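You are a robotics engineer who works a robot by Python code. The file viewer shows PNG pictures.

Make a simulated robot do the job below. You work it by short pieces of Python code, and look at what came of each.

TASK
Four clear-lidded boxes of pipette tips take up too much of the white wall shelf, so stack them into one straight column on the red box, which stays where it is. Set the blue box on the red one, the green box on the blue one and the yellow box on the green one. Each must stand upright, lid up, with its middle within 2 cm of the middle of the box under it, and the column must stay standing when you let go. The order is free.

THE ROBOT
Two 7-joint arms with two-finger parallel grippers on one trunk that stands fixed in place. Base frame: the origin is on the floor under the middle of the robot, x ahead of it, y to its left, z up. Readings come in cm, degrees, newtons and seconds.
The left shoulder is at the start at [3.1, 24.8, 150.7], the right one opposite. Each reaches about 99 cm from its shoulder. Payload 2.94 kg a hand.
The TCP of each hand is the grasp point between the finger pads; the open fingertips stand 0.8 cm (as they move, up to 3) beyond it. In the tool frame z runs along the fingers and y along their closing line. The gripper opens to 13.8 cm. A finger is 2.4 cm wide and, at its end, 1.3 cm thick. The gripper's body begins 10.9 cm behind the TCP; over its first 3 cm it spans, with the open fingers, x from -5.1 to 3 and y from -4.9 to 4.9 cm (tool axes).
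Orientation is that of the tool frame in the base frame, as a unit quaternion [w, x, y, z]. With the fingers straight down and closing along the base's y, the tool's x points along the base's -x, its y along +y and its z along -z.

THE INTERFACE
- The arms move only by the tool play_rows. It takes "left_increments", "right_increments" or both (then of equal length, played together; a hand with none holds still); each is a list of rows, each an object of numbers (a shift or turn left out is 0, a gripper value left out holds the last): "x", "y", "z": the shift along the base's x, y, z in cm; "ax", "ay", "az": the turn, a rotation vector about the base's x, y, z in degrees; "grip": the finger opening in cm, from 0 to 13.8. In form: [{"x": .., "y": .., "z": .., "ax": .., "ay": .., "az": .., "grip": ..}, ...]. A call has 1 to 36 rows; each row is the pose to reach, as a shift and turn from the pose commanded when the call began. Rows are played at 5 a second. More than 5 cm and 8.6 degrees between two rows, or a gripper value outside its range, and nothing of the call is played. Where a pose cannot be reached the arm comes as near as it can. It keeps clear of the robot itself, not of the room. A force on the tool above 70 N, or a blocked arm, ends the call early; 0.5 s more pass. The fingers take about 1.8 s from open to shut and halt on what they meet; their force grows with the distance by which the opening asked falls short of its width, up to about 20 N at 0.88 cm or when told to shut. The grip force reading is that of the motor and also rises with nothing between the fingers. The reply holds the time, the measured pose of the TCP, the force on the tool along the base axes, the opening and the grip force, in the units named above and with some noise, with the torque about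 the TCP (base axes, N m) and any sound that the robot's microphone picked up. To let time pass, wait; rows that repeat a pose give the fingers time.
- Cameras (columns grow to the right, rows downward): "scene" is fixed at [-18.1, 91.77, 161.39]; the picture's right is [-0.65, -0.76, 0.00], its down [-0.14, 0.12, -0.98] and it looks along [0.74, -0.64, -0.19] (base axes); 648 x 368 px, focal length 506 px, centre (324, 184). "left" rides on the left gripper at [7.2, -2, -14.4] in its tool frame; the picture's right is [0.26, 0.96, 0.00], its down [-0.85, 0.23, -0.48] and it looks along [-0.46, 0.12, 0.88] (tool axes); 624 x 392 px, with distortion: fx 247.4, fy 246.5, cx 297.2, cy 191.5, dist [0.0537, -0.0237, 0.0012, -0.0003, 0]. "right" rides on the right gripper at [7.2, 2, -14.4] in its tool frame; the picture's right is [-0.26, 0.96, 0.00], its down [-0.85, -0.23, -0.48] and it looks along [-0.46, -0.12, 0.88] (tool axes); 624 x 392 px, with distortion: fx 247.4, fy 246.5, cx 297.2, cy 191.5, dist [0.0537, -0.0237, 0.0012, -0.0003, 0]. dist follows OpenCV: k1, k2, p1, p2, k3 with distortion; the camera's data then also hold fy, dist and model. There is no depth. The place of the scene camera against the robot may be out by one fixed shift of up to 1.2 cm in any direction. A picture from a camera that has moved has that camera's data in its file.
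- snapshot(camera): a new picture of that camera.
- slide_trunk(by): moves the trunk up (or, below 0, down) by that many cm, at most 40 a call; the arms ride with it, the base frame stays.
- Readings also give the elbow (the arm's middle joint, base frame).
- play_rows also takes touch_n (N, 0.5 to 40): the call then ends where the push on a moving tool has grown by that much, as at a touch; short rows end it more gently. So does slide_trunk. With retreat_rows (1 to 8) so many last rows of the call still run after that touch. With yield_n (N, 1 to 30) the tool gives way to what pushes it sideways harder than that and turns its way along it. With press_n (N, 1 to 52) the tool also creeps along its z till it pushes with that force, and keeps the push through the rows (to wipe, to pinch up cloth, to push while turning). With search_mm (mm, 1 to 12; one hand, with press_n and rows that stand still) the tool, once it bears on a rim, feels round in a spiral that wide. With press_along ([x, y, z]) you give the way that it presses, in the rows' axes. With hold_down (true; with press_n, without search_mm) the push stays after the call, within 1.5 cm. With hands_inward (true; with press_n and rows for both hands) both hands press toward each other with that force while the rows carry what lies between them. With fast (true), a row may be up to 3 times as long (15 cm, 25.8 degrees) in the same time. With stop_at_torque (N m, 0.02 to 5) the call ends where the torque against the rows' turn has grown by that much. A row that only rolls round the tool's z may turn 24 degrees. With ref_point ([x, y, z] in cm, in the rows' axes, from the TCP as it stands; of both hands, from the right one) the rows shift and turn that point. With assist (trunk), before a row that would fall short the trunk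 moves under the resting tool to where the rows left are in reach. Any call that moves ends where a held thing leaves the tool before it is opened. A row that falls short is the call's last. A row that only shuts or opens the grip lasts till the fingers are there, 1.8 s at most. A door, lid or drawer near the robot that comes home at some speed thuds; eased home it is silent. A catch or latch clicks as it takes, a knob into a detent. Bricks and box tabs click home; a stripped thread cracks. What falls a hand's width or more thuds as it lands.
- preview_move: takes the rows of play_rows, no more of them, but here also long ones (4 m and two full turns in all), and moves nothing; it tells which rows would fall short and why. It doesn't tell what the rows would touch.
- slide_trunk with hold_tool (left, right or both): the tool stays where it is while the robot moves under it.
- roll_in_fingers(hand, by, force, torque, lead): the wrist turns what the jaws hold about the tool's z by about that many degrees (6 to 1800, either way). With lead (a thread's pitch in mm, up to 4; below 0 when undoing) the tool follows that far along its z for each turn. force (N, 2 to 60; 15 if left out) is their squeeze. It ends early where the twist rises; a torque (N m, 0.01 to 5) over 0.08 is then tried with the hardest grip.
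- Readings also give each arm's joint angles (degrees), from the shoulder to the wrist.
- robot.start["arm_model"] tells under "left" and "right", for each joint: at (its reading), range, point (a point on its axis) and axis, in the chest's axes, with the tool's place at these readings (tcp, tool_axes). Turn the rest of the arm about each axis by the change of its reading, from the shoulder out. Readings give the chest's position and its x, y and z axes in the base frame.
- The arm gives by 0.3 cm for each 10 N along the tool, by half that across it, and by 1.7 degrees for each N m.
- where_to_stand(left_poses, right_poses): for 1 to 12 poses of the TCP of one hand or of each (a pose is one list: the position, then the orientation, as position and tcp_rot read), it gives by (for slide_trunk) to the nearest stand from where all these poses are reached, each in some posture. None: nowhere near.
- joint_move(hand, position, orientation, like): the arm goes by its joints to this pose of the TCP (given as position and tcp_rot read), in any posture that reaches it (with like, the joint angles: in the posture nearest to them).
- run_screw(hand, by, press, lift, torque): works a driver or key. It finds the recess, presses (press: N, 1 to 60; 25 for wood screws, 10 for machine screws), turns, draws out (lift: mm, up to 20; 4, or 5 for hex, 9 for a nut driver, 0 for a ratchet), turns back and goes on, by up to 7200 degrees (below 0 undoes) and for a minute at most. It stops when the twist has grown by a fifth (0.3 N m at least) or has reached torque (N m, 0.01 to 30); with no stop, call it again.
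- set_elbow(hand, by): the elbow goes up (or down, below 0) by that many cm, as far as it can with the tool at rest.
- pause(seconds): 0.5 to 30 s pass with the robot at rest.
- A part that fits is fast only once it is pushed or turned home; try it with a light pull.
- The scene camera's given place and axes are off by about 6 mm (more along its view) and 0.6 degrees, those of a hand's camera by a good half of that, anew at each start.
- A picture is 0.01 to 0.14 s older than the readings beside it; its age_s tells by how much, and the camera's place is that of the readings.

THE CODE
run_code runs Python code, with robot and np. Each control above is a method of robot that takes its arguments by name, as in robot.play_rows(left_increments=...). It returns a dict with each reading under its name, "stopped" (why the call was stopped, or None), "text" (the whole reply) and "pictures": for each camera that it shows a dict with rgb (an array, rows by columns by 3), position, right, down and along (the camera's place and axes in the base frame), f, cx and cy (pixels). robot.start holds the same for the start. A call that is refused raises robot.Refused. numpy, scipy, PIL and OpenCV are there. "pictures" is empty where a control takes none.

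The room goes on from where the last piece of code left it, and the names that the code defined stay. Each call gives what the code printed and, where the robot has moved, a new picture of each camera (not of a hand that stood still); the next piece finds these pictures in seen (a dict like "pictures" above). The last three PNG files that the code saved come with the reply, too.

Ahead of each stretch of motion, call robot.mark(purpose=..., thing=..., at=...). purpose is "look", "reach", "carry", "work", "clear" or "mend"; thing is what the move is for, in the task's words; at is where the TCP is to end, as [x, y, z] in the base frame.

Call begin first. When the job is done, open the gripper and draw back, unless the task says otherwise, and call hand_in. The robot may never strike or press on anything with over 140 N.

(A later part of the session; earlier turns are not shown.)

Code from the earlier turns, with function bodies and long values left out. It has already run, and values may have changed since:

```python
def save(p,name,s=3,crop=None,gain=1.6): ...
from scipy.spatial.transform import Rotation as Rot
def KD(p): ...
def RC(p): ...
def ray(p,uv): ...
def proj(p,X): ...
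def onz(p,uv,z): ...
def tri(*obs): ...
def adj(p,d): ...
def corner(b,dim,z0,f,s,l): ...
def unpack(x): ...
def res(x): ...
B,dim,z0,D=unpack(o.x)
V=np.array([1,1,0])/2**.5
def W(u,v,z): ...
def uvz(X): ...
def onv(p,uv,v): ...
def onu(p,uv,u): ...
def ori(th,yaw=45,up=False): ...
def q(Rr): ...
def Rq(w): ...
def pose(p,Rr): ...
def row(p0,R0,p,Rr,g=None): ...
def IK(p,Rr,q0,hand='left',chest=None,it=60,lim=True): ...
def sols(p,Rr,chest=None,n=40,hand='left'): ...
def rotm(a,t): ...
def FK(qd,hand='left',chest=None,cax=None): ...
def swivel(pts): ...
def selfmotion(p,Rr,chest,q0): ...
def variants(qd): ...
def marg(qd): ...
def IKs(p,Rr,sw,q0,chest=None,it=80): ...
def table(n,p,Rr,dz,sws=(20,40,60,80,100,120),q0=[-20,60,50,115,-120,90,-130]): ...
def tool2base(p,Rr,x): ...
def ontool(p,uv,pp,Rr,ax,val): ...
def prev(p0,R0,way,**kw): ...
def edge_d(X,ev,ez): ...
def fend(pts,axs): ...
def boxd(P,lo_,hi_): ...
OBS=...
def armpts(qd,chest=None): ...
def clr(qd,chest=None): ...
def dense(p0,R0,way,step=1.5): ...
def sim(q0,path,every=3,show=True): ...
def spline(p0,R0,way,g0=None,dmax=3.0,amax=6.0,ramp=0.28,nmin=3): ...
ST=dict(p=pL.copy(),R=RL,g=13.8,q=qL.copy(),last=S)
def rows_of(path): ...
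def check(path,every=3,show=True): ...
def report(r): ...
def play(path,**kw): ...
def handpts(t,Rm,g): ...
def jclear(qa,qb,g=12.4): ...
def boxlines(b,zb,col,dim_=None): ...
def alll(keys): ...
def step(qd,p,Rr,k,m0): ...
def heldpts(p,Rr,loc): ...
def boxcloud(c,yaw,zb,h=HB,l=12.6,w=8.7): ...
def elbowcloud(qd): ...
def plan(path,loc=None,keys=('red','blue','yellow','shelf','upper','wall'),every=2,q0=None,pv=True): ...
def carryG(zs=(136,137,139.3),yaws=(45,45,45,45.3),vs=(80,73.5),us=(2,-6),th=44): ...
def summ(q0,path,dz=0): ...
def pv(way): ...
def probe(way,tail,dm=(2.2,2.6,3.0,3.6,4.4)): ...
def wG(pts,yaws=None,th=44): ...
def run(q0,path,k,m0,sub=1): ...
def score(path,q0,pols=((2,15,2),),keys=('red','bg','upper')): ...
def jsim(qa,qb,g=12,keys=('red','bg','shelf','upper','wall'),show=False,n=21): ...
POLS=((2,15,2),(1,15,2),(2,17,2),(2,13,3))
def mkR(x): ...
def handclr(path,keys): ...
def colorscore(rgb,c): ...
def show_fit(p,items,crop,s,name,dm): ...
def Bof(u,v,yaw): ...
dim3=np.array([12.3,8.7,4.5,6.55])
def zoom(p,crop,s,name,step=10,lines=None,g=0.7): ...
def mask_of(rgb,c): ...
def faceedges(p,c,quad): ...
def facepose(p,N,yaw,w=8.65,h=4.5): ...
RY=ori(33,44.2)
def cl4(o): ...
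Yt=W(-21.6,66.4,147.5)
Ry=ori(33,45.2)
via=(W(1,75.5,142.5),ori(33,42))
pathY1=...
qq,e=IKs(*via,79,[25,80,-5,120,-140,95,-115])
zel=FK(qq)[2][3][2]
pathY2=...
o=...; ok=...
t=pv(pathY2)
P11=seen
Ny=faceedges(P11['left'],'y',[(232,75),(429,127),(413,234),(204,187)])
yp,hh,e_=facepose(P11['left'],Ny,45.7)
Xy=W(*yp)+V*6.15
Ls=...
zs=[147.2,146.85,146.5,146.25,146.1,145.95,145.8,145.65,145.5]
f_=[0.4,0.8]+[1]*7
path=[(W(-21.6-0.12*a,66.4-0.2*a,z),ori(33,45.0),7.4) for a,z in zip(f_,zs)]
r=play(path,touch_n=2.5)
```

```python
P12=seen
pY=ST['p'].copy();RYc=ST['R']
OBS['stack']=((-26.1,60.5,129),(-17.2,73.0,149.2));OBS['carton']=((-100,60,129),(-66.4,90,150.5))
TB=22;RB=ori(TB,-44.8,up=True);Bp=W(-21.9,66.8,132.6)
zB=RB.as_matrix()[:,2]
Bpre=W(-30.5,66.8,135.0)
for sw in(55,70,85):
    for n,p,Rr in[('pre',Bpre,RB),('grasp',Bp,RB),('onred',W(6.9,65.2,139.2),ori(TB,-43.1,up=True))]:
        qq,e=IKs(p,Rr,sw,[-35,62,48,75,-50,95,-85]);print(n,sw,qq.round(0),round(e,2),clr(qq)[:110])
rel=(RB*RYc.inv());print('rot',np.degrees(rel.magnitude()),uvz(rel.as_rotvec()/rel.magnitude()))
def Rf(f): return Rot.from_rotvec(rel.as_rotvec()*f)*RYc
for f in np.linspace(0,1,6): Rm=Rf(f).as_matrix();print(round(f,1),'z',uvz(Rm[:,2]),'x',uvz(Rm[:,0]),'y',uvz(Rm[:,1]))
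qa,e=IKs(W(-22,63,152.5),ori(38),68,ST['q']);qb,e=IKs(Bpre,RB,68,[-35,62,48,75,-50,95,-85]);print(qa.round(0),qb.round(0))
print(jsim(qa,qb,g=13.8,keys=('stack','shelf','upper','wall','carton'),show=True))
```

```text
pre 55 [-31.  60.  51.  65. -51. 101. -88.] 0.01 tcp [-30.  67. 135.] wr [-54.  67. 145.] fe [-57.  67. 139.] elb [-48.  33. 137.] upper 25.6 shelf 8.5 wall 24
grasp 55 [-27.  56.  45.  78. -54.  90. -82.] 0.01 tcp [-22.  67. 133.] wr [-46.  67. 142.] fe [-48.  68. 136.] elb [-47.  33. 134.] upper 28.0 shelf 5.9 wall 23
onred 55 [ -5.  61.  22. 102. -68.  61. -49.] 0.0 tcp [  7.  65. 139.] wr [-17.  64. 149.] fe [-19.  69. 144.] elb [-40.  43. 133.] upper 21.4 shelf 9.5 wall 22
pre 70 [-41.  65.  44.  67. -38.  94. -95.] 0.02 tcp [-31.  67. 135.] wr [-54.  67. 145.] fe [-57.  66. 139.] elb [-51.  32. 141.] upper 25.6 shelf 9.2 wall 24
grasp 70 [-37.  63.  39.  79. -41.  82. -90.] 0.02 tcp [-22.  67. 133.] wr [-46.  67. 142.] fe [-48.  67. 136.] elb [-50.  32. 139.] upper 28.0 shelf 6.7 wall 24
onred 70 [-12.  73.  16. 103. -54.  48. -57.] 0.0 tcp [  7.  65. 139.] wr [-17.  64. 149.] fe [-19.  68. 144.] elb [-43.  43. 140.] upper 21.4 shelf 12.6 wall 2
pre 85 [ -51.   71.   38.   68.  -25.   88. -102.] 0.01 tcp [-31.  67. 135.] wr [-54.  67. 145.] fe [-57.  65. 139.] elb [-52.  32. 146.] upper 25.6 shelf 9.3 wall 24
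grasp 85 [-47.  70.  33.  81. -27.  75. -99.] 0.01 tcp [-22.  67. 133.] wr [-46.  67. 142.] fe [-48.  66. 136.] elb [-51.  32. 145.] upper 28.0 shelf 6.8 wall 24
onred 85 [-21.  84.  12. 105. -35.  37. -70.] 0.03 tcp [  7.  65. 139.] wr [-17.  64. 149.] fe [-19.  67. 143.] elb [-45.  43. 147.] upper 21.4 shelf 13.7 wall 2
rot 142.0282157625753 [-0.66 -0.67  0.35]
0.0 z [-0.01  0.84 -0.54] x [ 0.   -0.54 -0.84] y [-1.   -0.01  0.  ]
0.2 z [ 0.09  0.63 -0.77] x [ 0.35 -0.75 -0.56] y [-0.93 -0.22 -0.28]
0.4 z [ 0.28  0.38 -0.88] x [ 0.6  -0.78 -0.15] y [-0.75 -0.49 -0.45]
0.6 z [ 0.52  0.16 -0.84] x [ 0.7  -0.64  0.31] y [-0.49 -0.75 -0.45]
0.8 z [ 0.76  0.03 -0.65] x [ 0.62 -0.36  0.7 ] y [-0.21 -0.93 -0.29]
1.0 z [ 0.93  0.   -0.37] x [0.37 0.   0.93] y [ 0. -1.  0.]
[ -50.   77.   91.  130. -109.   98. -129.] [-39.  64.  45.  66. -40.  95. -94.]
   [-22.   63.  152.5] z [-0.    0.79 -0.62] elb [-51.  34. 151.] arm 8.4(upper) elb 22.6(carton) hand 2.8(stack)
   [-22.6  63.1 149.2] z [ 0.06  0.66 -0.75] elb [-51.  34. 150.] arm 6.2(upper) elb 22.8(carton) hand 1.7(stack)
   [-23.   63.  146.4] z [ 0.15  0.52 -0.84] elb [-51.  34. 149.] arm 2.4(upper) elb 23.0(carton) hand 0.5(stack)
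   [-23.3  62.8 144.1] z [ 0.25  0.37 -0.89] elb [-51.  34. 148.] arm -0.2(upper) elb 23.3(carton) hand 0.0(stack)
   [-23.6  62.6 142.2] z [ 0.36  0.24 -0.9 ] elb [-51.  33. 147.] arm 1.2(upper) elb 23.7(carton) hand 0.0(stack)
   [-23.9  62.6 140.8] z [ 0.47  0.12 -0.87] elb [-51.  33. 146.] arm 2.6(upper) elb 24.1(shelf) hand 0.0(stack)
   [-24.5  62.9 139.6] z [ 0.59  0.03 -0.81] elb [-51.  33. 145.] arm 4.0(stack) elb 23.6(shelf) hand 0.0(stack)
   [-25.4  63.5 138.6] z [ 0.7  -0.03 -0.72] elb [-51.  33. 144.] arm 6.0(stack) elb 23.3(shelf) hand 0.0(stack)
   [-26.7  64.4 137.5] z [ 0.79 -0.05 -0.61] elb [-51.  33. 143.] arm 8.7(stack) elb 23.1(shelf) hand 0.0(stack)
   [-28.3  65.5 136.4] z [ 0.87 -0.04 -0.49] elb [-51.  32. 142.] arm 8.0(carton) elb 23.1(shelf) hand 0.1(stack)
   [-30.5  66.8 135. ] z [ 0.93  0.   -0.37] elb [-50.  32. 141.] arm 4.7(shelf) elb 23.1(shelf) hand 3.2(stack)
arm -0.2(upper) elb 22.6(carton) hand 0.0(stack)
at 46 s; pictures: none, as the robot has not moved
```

```python
def handpts(t,Rm,g):
    h=g/2;adv=np.sqrt(max(6.3**2-(h-2.45)**2,0))-4.45
    P=[]
    for sy in(-1,1):
        for x in(-1.3,0,1.3):
            for y in(h,h+1.4):
                for z in np.linspace(0.8+adv,-7.6+adv,5): P.append([x,sy*y,z])
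        for x in(-1.7,1.7):
            for z in(-3.6+adv,-7.6+adv): P+= [[x,sy*(h+2),z],[x,sy*(h+0.3),z]]
            P.append([x*.75,sy*(h+2.45)/2,(-7.6+adv-12)/2])
    for y in np.linspace(-4.9,4.9,5):
        for x in(-3,0,3):
            for z in(-10.9,-13.7,-16.5): P.append([x,y,z])
        for z in(-11.3,-15.8): P.append([-5.3,y*0.7,z])
    for y in(-3.5,-0.5):
        for x,z in((8.4,-13.6),(9.4,-15.8),(6,-14.2),(9.2,-18),(4.5,-16)): P.append([x,y,z])
    return t+np.array(P)@Rm.T
TB=27;RB=ori(TB,-44.8,up=True);Bp=W(-21.9,66.8,132.6);Bpre=W(-29.5,66.8,135.6)
rel=(RB*RYc.inv())
wayS=[(W(-22.3,63.5,152.3),Rf(0.03),None),(W(-31.5,58.5,152.2),Rf(0.14),12.2),(W(-37,56.5,145),Rf(0.42),13.0),(W(-35.5,62.5,139),Rf(0.77),13.8),(Bpre,RB,13.8)]
pathS=spline(pY,RYc,wayS,g0=11.8,dmax=3.2,amax=7.5,ramp=0.2)
print(len(pathS),handclr(pathS,('stack','shelf')))
KS=('stack','shelf','upper','wall','carton')
for pol in POLS[:3]:
    o=run(ST['q'],pathS,*pol)
    if pol==POLS[0]:
        for (qd,e),w in list(zip(o,pathS))[::3]+[(o[-1],pathS[-1])]:
            P=armpts(qd)[0][5:];print(uvz(w[0]).round(0),qd.round(0),'e%.1f'%e,'elb',uvz(FK(qd)[2][3]).round(0),'arm %.1f %s'%min((boxd(P,*OBS[k])-4.5,k) for k in KS))
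    print(o[-1][0].round(0),max(a[1] for a in o).round(1),min(min((round(boxd(armpts(a[0])[0][5:],*OBS[k])-4.5,1),k) for k in KS) for a in o))
print(pv(pathS+[(Bp,RB)]))
```

```text
27 [1.4 1.4 1.4 1.3 1.3 1.2 1.2 1.  1.5 1.6 1.7 1.8 1.9 2.1 2.4 2.4 2.6 2.3 2.2 2.2 2.5 2.8 3.2 3.6 3.9 4.  4.2 4.3 4.5 4.6 4.8 4.9 5.  5.2 5.3 5.4 5.6 5.6 5.8
 5.7 5.7 5.5 5.2 4.8 4.4 4.  3.5 3.1 2.8 2.6 2.4 2.3]
[-22.  66. 147.] [ -31.   67.   72.  135. -125.   98. -134.] e0.0 elb [-49.  35. 141.] arm 5.4 stack
[-22.  65. 151.] [ -34.   73.   80.  132. -118.  102. -131.] e0.0 elb [-49.  36. 146.] arm 9.2 upper
[-28.  60. 152.] [ -49.   67.   98.  128. -103.  101. -131.] e0.0 elb [-53.  29. 147.] arm 10.2 upper
[-35.  57. 150.] [ -55.   60.  101.  118.  -92.  103. -130.] e0.0 elb [-54.  24. 146.] arm 10.1 upper
[-37.  57. 146.] [ -56.   57.   94.  108.  -85.  104. -124.] e0.0 elb [-54.  23. 145.] arm 7.8 upper
[-37.  58. 143.] [ -55.   59.   85.   97.  -77.  103. -115.] e0.0 elb [-54.  24. 145.] arm 5.2 upper
[-36.  61. 140.] [ -52.   63.   73.   83.  -67.  101. -108.] e0.0 elb [-53.  28. 145.] arm 5.5 upper
[-34.  64. 138.] [ -46.   65.   60.   72.  -56.  100. -100.] e0.0 elb [-52.  31. 144.] arm 4.0 carton
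[-30.  66. 136.] [-39.  64.  51.  69. -49.  96. -90.] e0.0 elb [-50.  32. 141.] arm 5.9 carton
[-29.  67. 136.] [-37.  64.  49.  69. -48.  95. -88.] e0.0 elb [-50.  33. 140.] arm 6.5 carton
[-37.  64.  49.  69. -48.  95. -88.] 0.0 (np.float64(4.0), 'carton')
[-37.  64.  50.  69. -48.  96. -88.] 0.0 (np.float64(4.0), 'carton')
[-39.  65.  48.  70. -46.  94. -89.] 0.0 (np.float64(4.0), 'carton')
every row is in reach
at 46 s; pictures: scene
```

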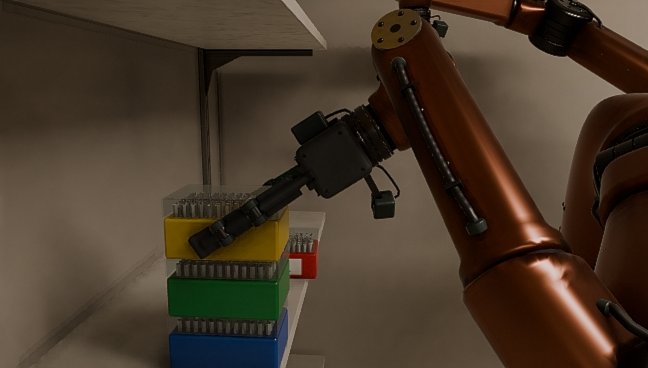

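```python
wayS=[(W(-22.0,63.5,152.4),Rf(0.02),None),(W(-31,58.5,152.4),Rf(0.14),12.4),(W(-35.8,56.5,145),Rf(0.42),13.2),(W(-33.8,62.5,139),Rf(0.77),13.8),(Bpre,RB,13.8)]
pathS=spline(pY,RYc,wayS,g0=12.0,dmax=3.2,amax=7.5,ramp=0.2)
hc=handclr(pathS,('stack','shelf'));print(len(pathS),hc)
o=run(ST['q'],pathS,2,15,2);mn=min(min((round(boxd(armpts(a[0])[0][5:],*OBS[k])-4.5,1),k) for k in KS) for a in o);t=pv(pathS);print(mn,t)
assert hc.min()>1.05 and mn[0]>3.5 and t.startswith('every')
robot.mark(purpose='clear',thing='yellow box',at=[float(a) for a in W(-22,63.5,152.4)])
r=play([(pY,RYc,12.0)])
robot.mark(purpose='reach',thing='blue box',at=[float(a) for a in Bp])
r=play(pathS);print(clr(ST['q']))
```

```text
27 [1.5 1.5 1.5 1.5 1.4 1.4 1.4 1.3 1.6 1.6 1.8 1.9 2.1 2.3 2.6 2.7 2.7 2.5 2.2 1.8 1.7 1.8 2.1 2.4 2.6 2.8 2.9 3.1 3.2 3.3 3.4 3.5 3.6 3.7 3.8 3.9 4.  4.  4.1
 4.1 4.1 3.9 3.8 3.6 3.3 3.1 2.9 2.7 2.5 2.4 2.3 2.3]
(np.float64(4.4), 'upper') every row is in reach
t 46.7 stopped None | tcp uvz [-21.53  66.36 146.06] gap 12.03 gripF 0.1 F [-0.14  0.71 -0.7 ] T [ 0.    0.   -0.02]
   pitch 33.1 yaw 45.5 yaxis-z 0.004 q [-30.9, 65.7, 70.6, 135.8, -126.6, 97.4, -134.4] elb [-49.03  35.11 141.03] chest [0.11, -0.05, 150.79]
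    left_mean force [0.09, 0.01, -0.33]
    right_mean force [0.07, 0.18, -0.03]
    left joints allow a turn about the tool's z of [50.0, -320.0]
t 52.5 stopped None | tcp uvz [-29.32  66.86 135.67] gap 13.71 gripF 0.0 F [-0.28 -0.14  0.3 ] T [ 0.01 -0.01 -0.01]
   pitch 26.9 yaw -44.4 yaxis-z 0.001 q [-33.6, 61.6, 51.6, 69.4, -52.3, 97.8, -85.8] elb [-48.91  32.72 138.35] chest [0.05, 0.06, 150.72]
    left joints allow a turn about the tool's z of [90.0, -280.0]
tcp [-30.  67. 135.] wr [-52.  66. 147.] fe [-55.  67. 141.] elb [-49.  33. 138.] upper 23.2 shelf 10.9 wall 24.1 red 46.8 blue 18.6 yellow 71.1 bg 17.8 rhand 52.1 stack 17.7 carton 11.0
at 53 s; pictures: scene, left
```

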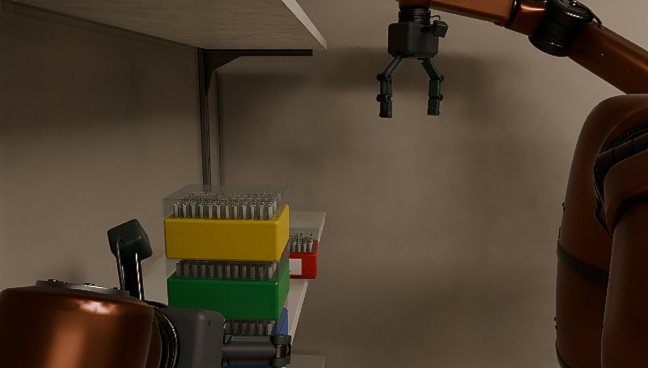

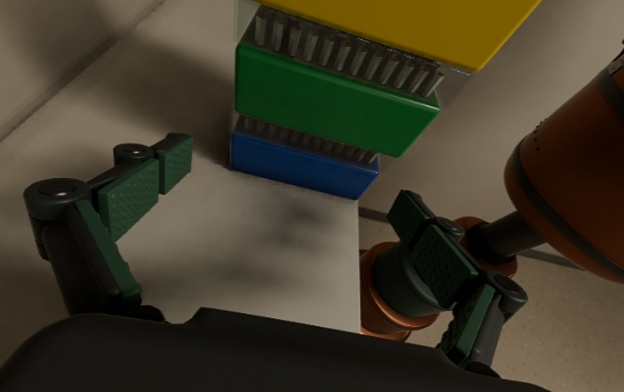

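```python
P13=seen
zoom(P13['left'],(200,20,460,220),6,'a.png',step=10,g=0.5)
Nb=faceedges(P13['left'],'b',[(358,201),(230,169),(231,131),(380,172)])
Ngr=faceedges(P13['left'],'g',[(399,158),(234,111),(236,41),(441,110)])
for yw in(-46,-45,-44):
    print(yw,'blue',facepose(P13['left'],Nb,yw,w=12.2),'green',facepose(P13['left'],Ngr,yw,w=12.2))
Ls=boxlines(Bof(-21.6,66.8,45.3),z0,(0,255,255),dim3)+boxlines(Bof(-21.6,66.7,45.3),z0+6.55,(255,255,0),dim3)
zoom(P13['left'],(200,20,460,220),6,'b.png',step=10,g=0.5,lines=Ls)
# fingers in the same camera model
pp,Rr=np.array(r['left_position']),Rq(r['left_tcp_rot'])
Lf=[]
for sy in(-1,1):
    c=[pp+Rr.apply([x,sy*r['left_finger_gap']/2,z]) for x,z in((1.2,0.5),(-1.2,0.5),(-1.2,-3),(1.2,-3))]
    Lf+=[(c[i],c[(i+1)%4],(255,0,255)) for i in range(4)]
zoom(P13['left'],(130,110,460,270),5,'c.png',step=10,g=0.5,lines=Lf)
```

```text
-46 blue (array([-25.03,  66.29, 130.02]), np.float64(4.46), np.float64(1.2)) green (array([-25.33,  66.07, 136.81]), np.float64(4.53), np.float64(1.3))
-45 blue (array([-25.04,  66.28, 130.04]), np.float64(4.46), np.float64(0.5)) green (array([-25.36,  66.05, 136.84]), np.float64(4.52), np.float64(0.5))
-44 blue (array([-25.06,  66.26, 130.07]), np.float64(4.45), np.float64(0.8)) green (array([-25.38,  66.03, 136.87]), np.float64(4.51), np.float64(1.2))
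at 53 s; pictures: a.png, b.png, c.png
```

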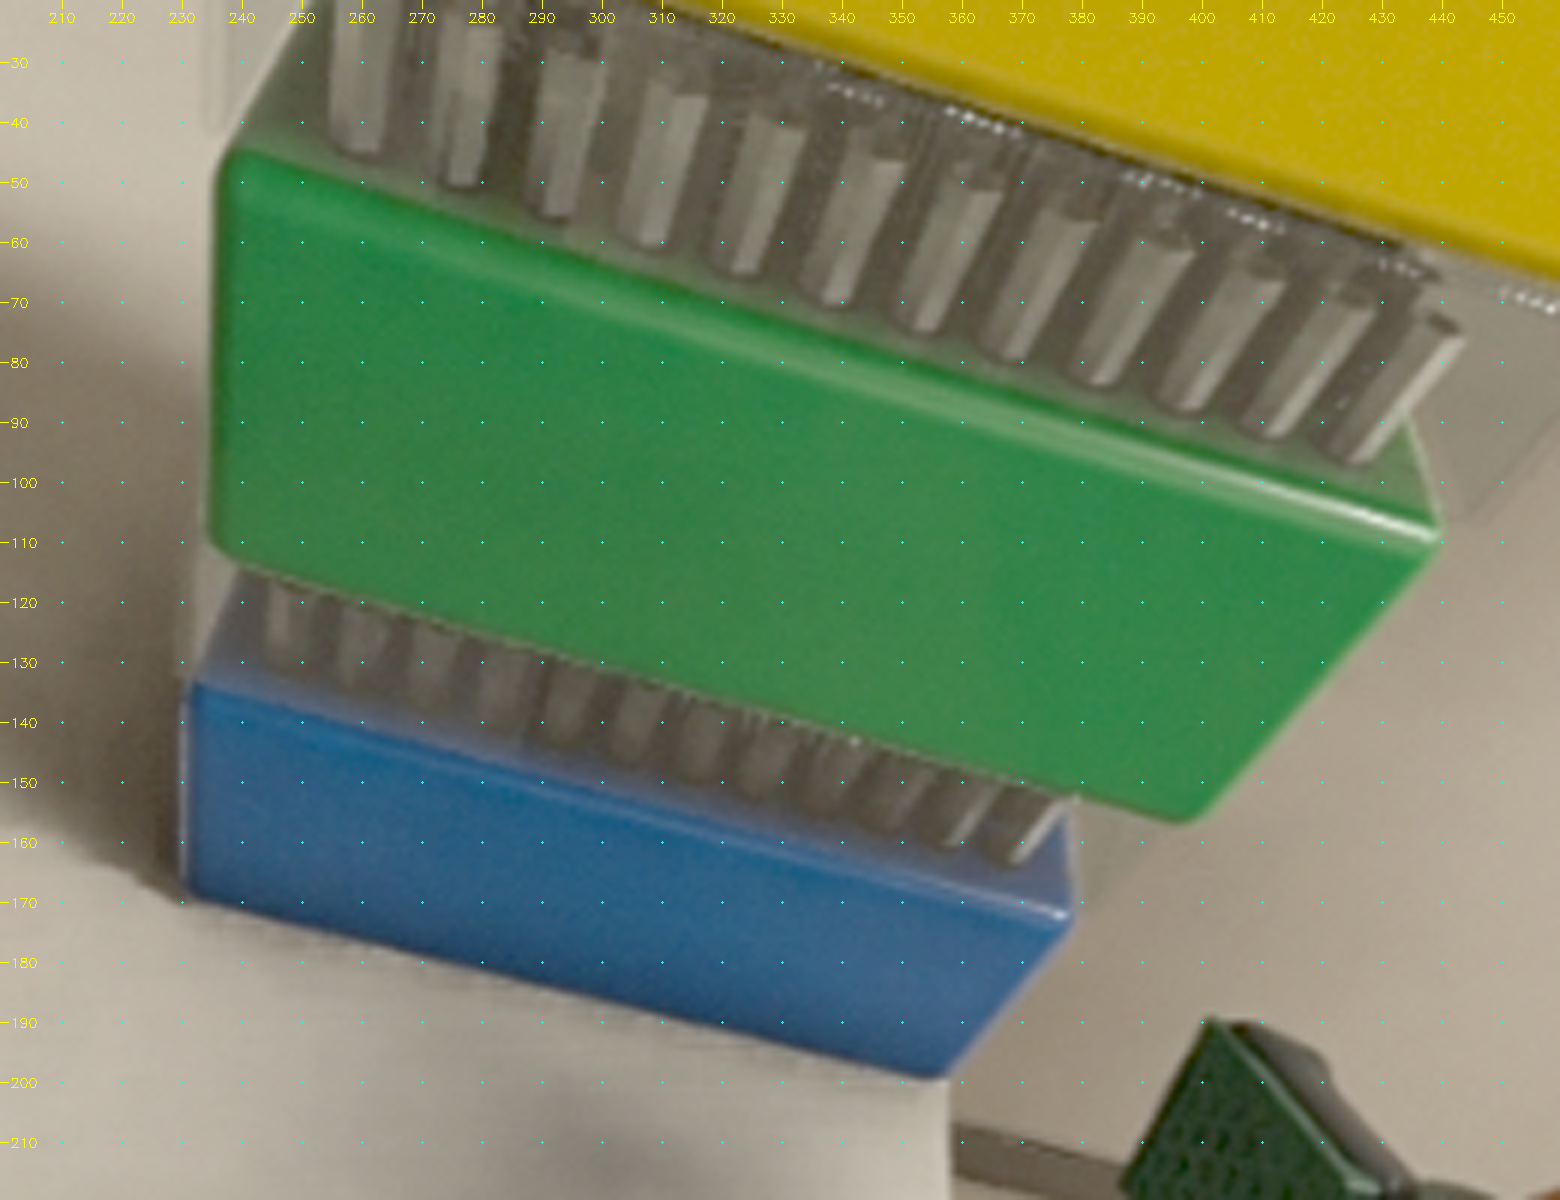

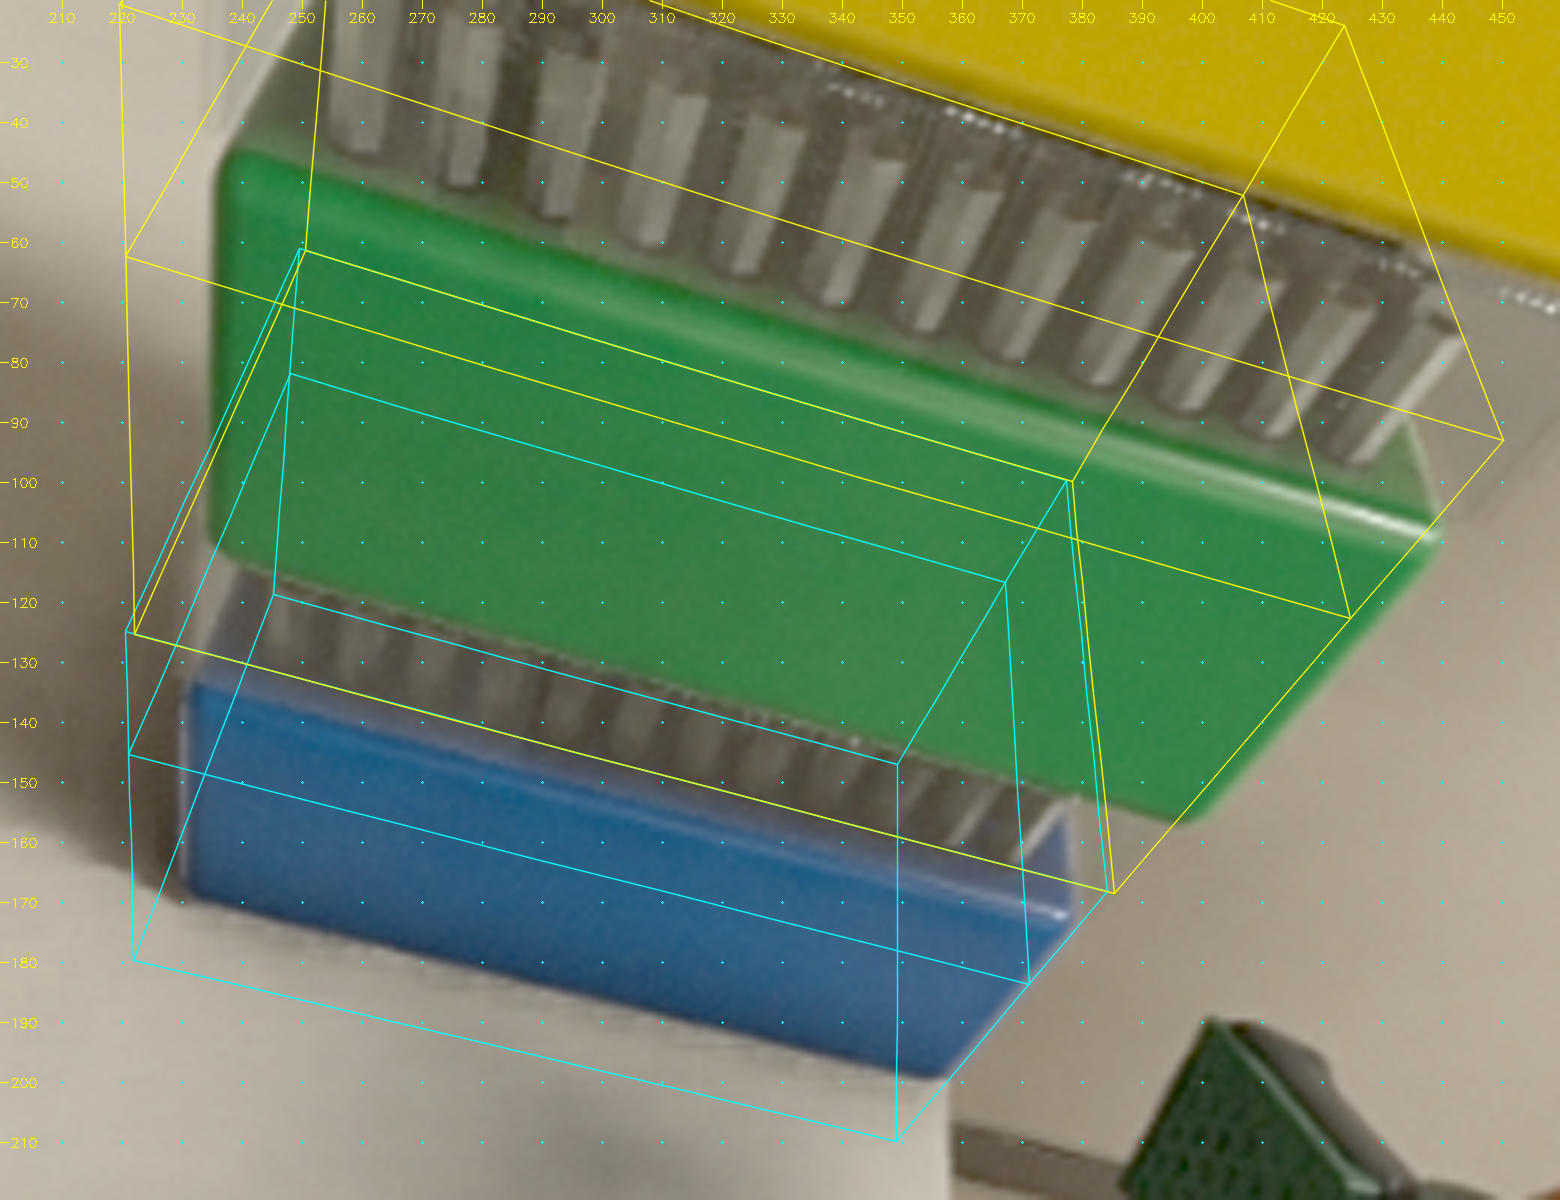

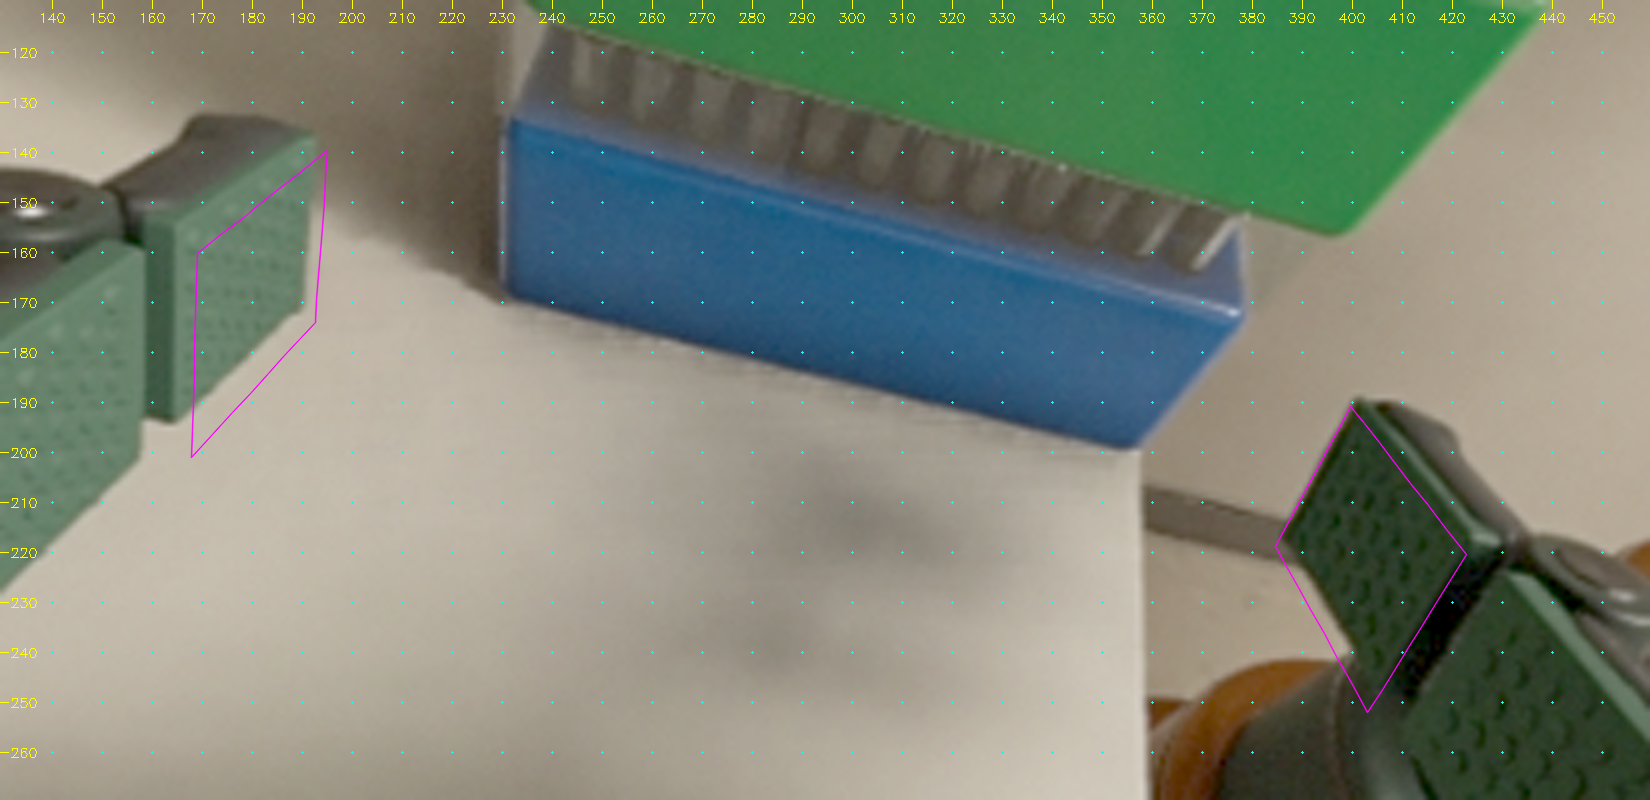

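```python
scn=adj(P13['scene'],D['sc'])
Lf=[]
for sy in(-1,1):
    h=r['left_finger_gap']/2
    for y in(h,h+1.3):
        c=[pp+Rr.apply([x,sy*y,z]) for x,z in((1.2,0.6),(-1.2,0.6),(-1.2,-7.3),(1.2,-7.3))]
        Lf+=[(c[i],c[(i+1)%4],(255,0,255)) for i in range(4)]
c=[pp+Rr.apply([3,y,z]) for y,z in((4.9,-10.9),(-4.9,-10.9),(-4.9,-16.5),(4.9,-16.5))];Lf+=[(c[i],c[(i+1)%4],(0,255,0)) for i in range(4)]
Lf+=boxlines(Bof(-21.6,66.8,45.3),z0,(0,255,255),dim3)
zoom(scn,(150,280,320,368),10,'a.png',lines=Lf,g=0.5)
zoom(scn,(150,280,320,368),10,'b.png',g=0.5)
# the right hand's fingers, seen square-on from the scene camera
Lr=[];pr,Rrr=np.array(r['right_position']),Rq(r['right_tcp_rot'])
for sy in(-1,1):
    c=[pr+Rrr.apply([x,sy*6.9,z]) for x,z in((1.2,0.6),(-1.2,0.6),(-1.2,-7.3),(1.2,-7.3))];Lr+=[(c[i],c[(i+1)%4],(255,0,255)) for i in range(4)]
zoom(scn,(365,40,460,130),9,'c.png',lines=Lr,g=0.5)
```

```text
at 53 s; pictures: a.png, b.png, c.png
```

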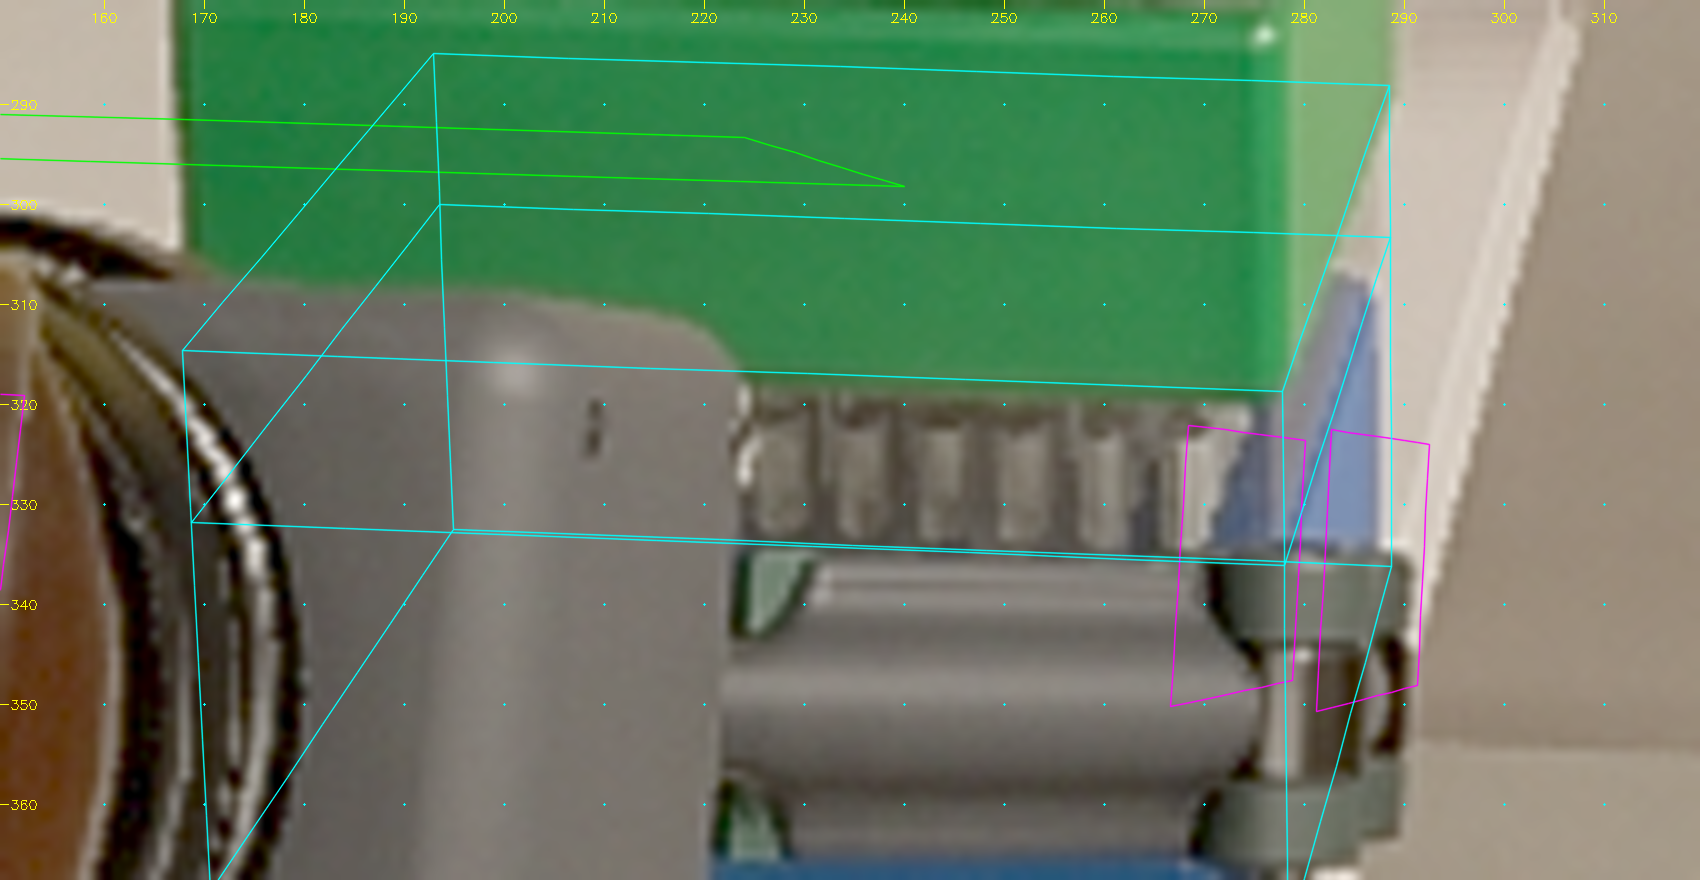

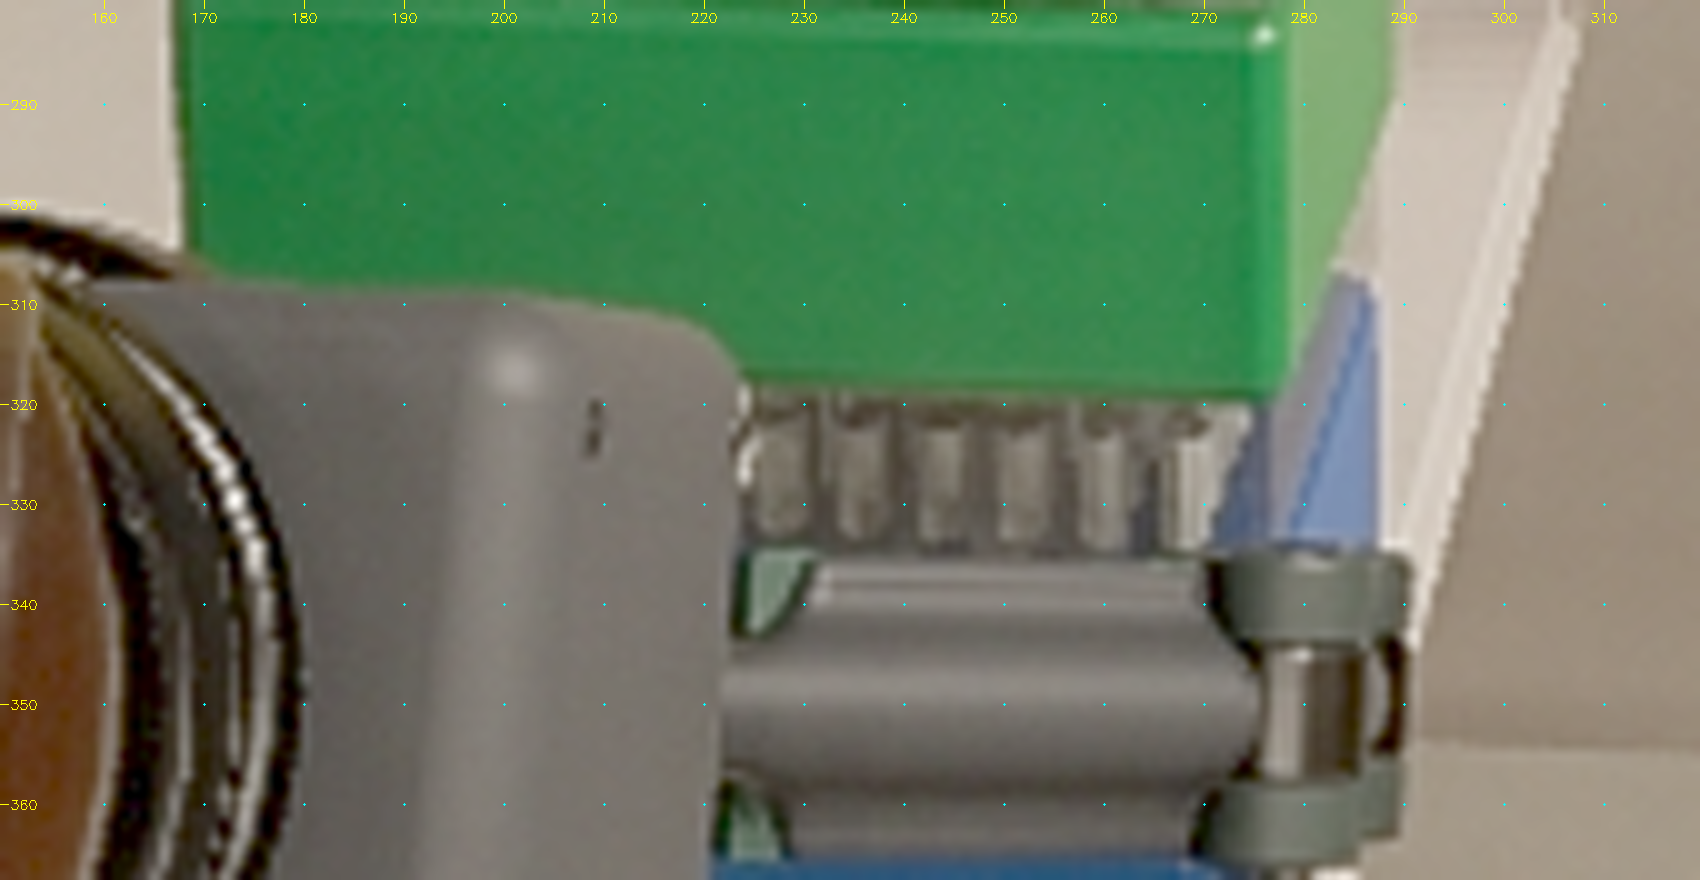

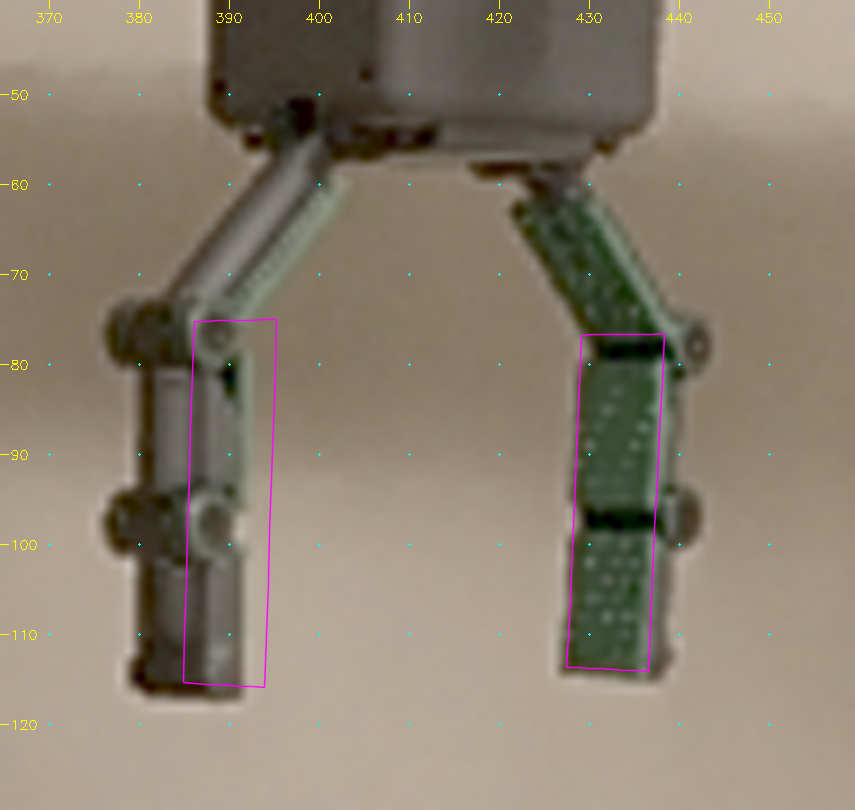

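```python
RB=ori(TB,-45.2,up=True)
Bmid=W(-26.7,66.33,134.6)
path=spline(ST['p'],ST['R'],[(Bmid,RB,13.8)],g0=13.8,dmax=1.2,nmin=4)
robot.mark(purpose='reach',thing='blue box',at=[float(a) for a in W(-21.2,66.3,133.2)])
r=play(path)
```

```text
t 53.7 stopped None | tcp uvz [-26.68  66.36 134.6 ] gap 13.71 gripF 0.1 F [ 0.07 -0.21  0.  ] T [ 0.03 -0.03 -0.02]
   pitch 26.8 yaw -45.0 yaxis-z -0.001 q [-32.7, 59.9, 50.0, 74.0, -53.2, 94.8, -83.9] elb [-48.76  32.55 137.53] chest [0.05, 0.05, 150.72]
    left joints allow a turn about the tool's z of [90.0, -280.0]
at 54 s; pictures: scene, left
```

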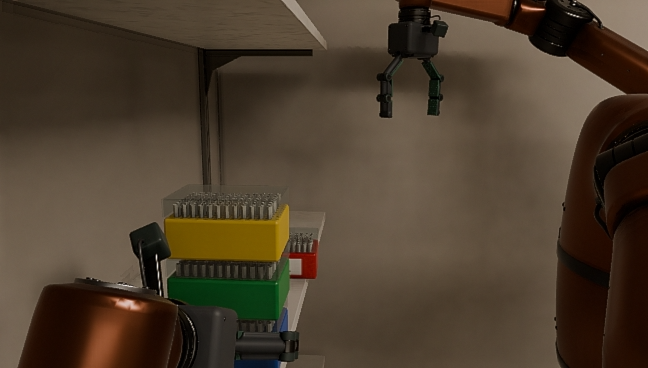

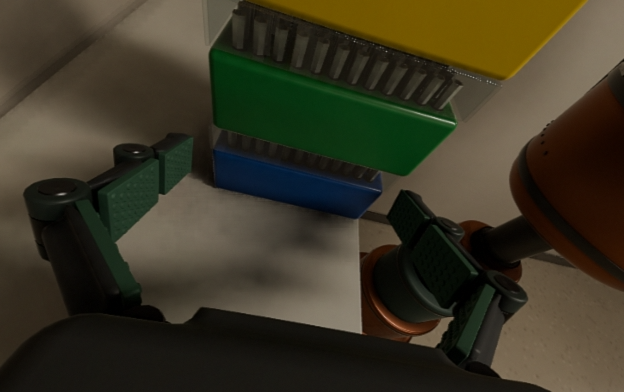

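```python
P14=seen
Nb2=faceedges(P14['left'],'b',[(359,219),(214,186),(214,146),(383,192)])
Ng2=faceedges(P14['left'],'g',[(405,178),(213,125),(210,42),(458,124)])
for w_ in(12.0,12.2,12.4):
    print(w_,'blue',facepose(P14['left'],Nb2,-45,w=w_),'green',facepose(P14['left'],Ng2,-45,w=w_))
    print('   before',facepose(P13['left'],Nb,-45,w=w_),facepose(P13['left'],Ngr,-45,w=w_))
zoom(P14['left'],(140,100,460,260),6,'a.png',step=10,g=0.5)
pp,Rr=np.array(r['left_position']),Rq(r['left_tcp_rot'])
# fingertip corners, put on the plane x=+-1.2 of the tool
for n,uv,x in[('L top',(192,137),1.2),('L bot',(190,171),-1.2),('R top',(401,190),1.2),('R bot',(386.5,217),-1.2)]:
    print(n,ontool(P14['left'],uv,pp,Rr,0,x),ontool(P14['left'],uv,pp,Rr,2,0.5))
```

```text
12.0 blue (array([-25.31,  66.26, 130.31]), np.float64(4.33), np.float64(0.4)) green (array([-25.63,  66.  , 137.02]), np.float64(4.45), np.float64(0.4))
   before (array([-25.27,  66.32, 130.35]), np.float64(4.38), np.float64(0.5)) (array([-25.58,  66.09, 137.03]), np.float64(4.44), np.float64(0.5))
12.2 blue (array([-25.12,  66.22, 130.03]), np.float64(4.4), np.float64(0.4)) green (array([-25.45,  65.96, 136.85]), np.float64(4.53), np.float64(0.4))
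   before (array([-25.04,  66.28, 130.04]), np.float64(4.46), np.float64(0.5)) (array([-25.36,  66.05, 136.84]), np.float64(4.52), np.float64(0.5))
12.4 blue (array([-24.94,  66.19, 129.74]), np.float64(4.47), np.float64(0.4)) green (array([-25.27,  65.92, 136.67]), np.float64(4.6), np.float64(0.4))
   before (array([-24.81,  66.23, 129.74]), np.float64(4.53), np.float64(0.5)) (array([-25.13,  66.  , 136.65]), np.float64(4.59), np.float64(0.5))
L top [ 1.2  -7.18  1.  ] [ 1.39 -7.01  0.5 ]
L bot [-1.2  -7.15  0.97] [-0.94 -6.99  0.5 ]
R top [1.2  7.22 0.96] [1.38 6.94 0.5 ]
R bot [-1.2   7.25  1.01] [-0.92  6.95  0.5 ]
at 54 s; pictures: a.png
```

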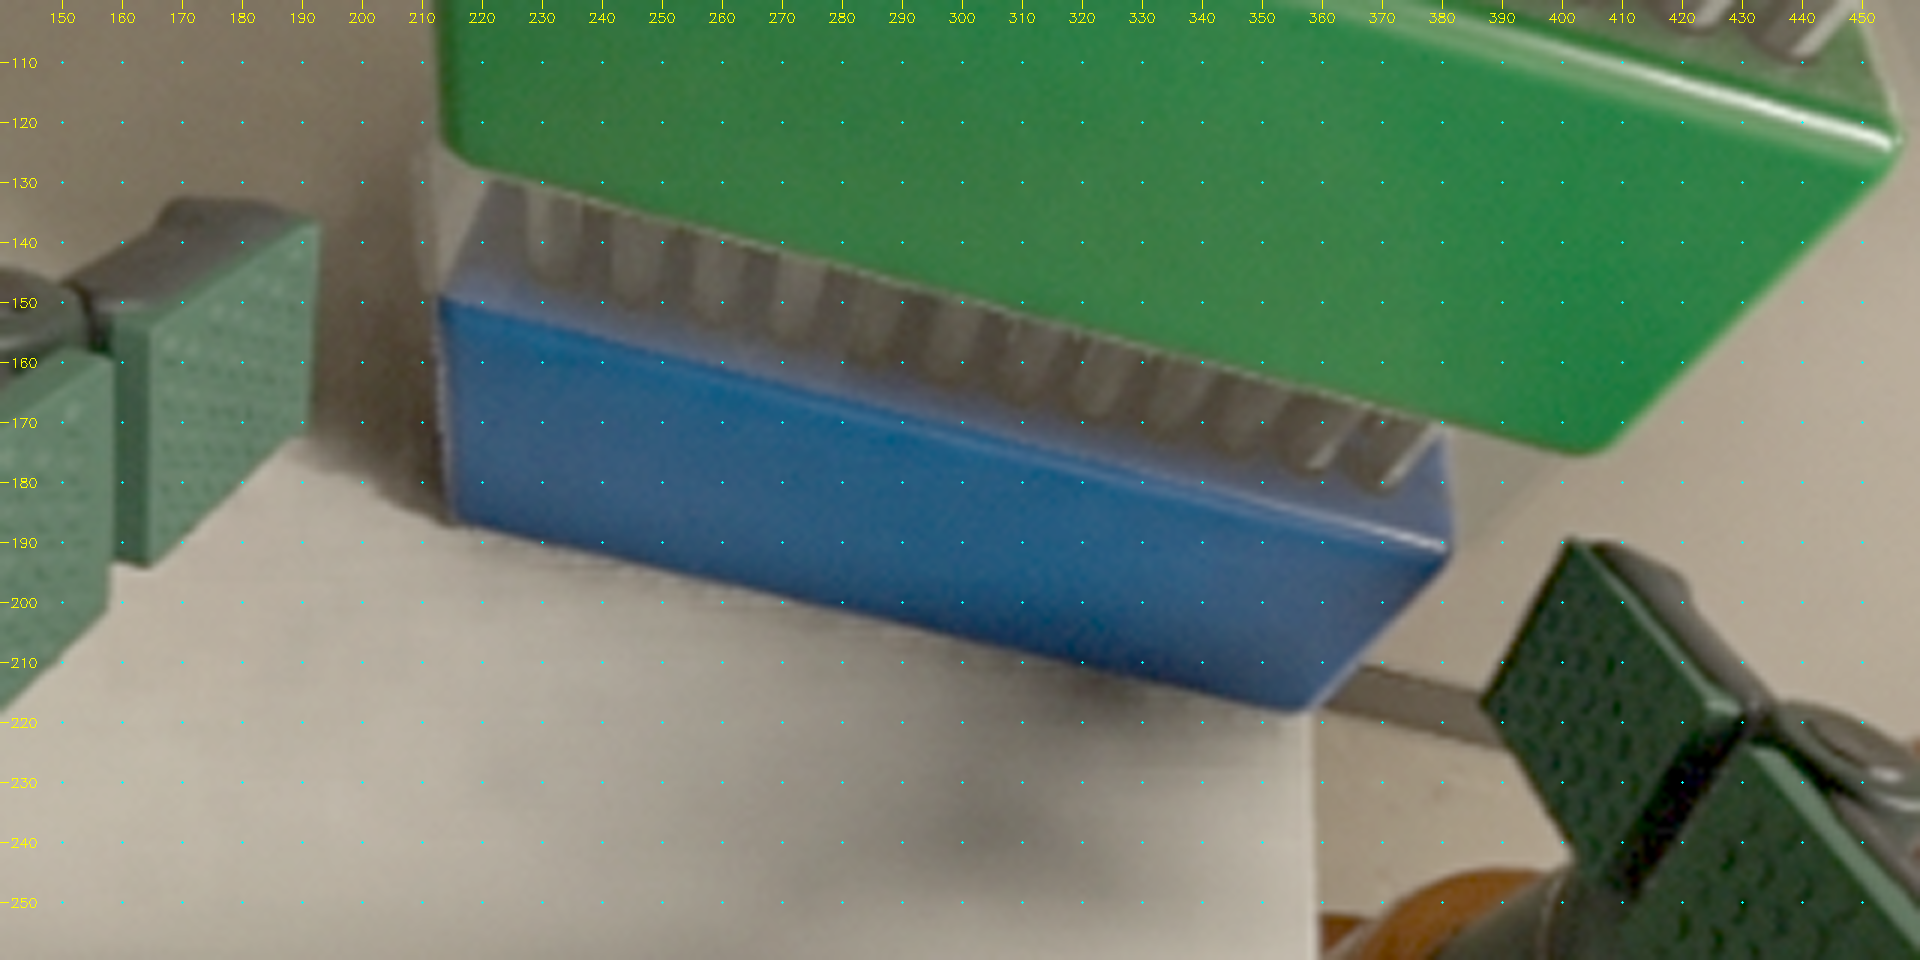

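```python
Bp=W(-21.1,66.14,132.85)
path=spline(ST['p'],ST['R'],[(W(-25.4,66.16,133.8),RB,13.8),(Bp,RB,13.8)],g0=13.8,dmax=1.2,nmin=4)
o=run(ST['q'],path,2,15,2);print(clr(o[-1][0]))
robot.mark(purpose='reach',thing='blue box',at=[float(a) for a in Bp])
r=play(path+[(Bp,RB,11.0)])
```

```text
tcp [-21.  66. 133.] wr [-44.  66. 145.] fe [-47.  67. 139.] elb [-48.  33. 135.] upper 25.7 shelf 8.3 wall 23.6 red 38.2 blue 9.9 yellow 62.6 bg 9.4 rhand 51.8 stack 9.3 carton 18.6
t 56.2 stopped None | tcp uvz [-20.98  66.28 133.  ] gap 12.2 gripF 20.4 F [-0.42  0.85  1.2 ] T [-0.01 -0.04 -0.02]
   pitch 26.8 yaw -45.0 yaxis-z -0.001 q [-29.9, 57.7, 45.8, 81.4, -55.5, 88.2, -79.8] elb [-47.79  32.78 135.27] chest [0.06, 0.05, 150.73]
    left joints allow a turn about the tool's z of [100.0, -280.0]
at 56 s; pictures: scene, left
```

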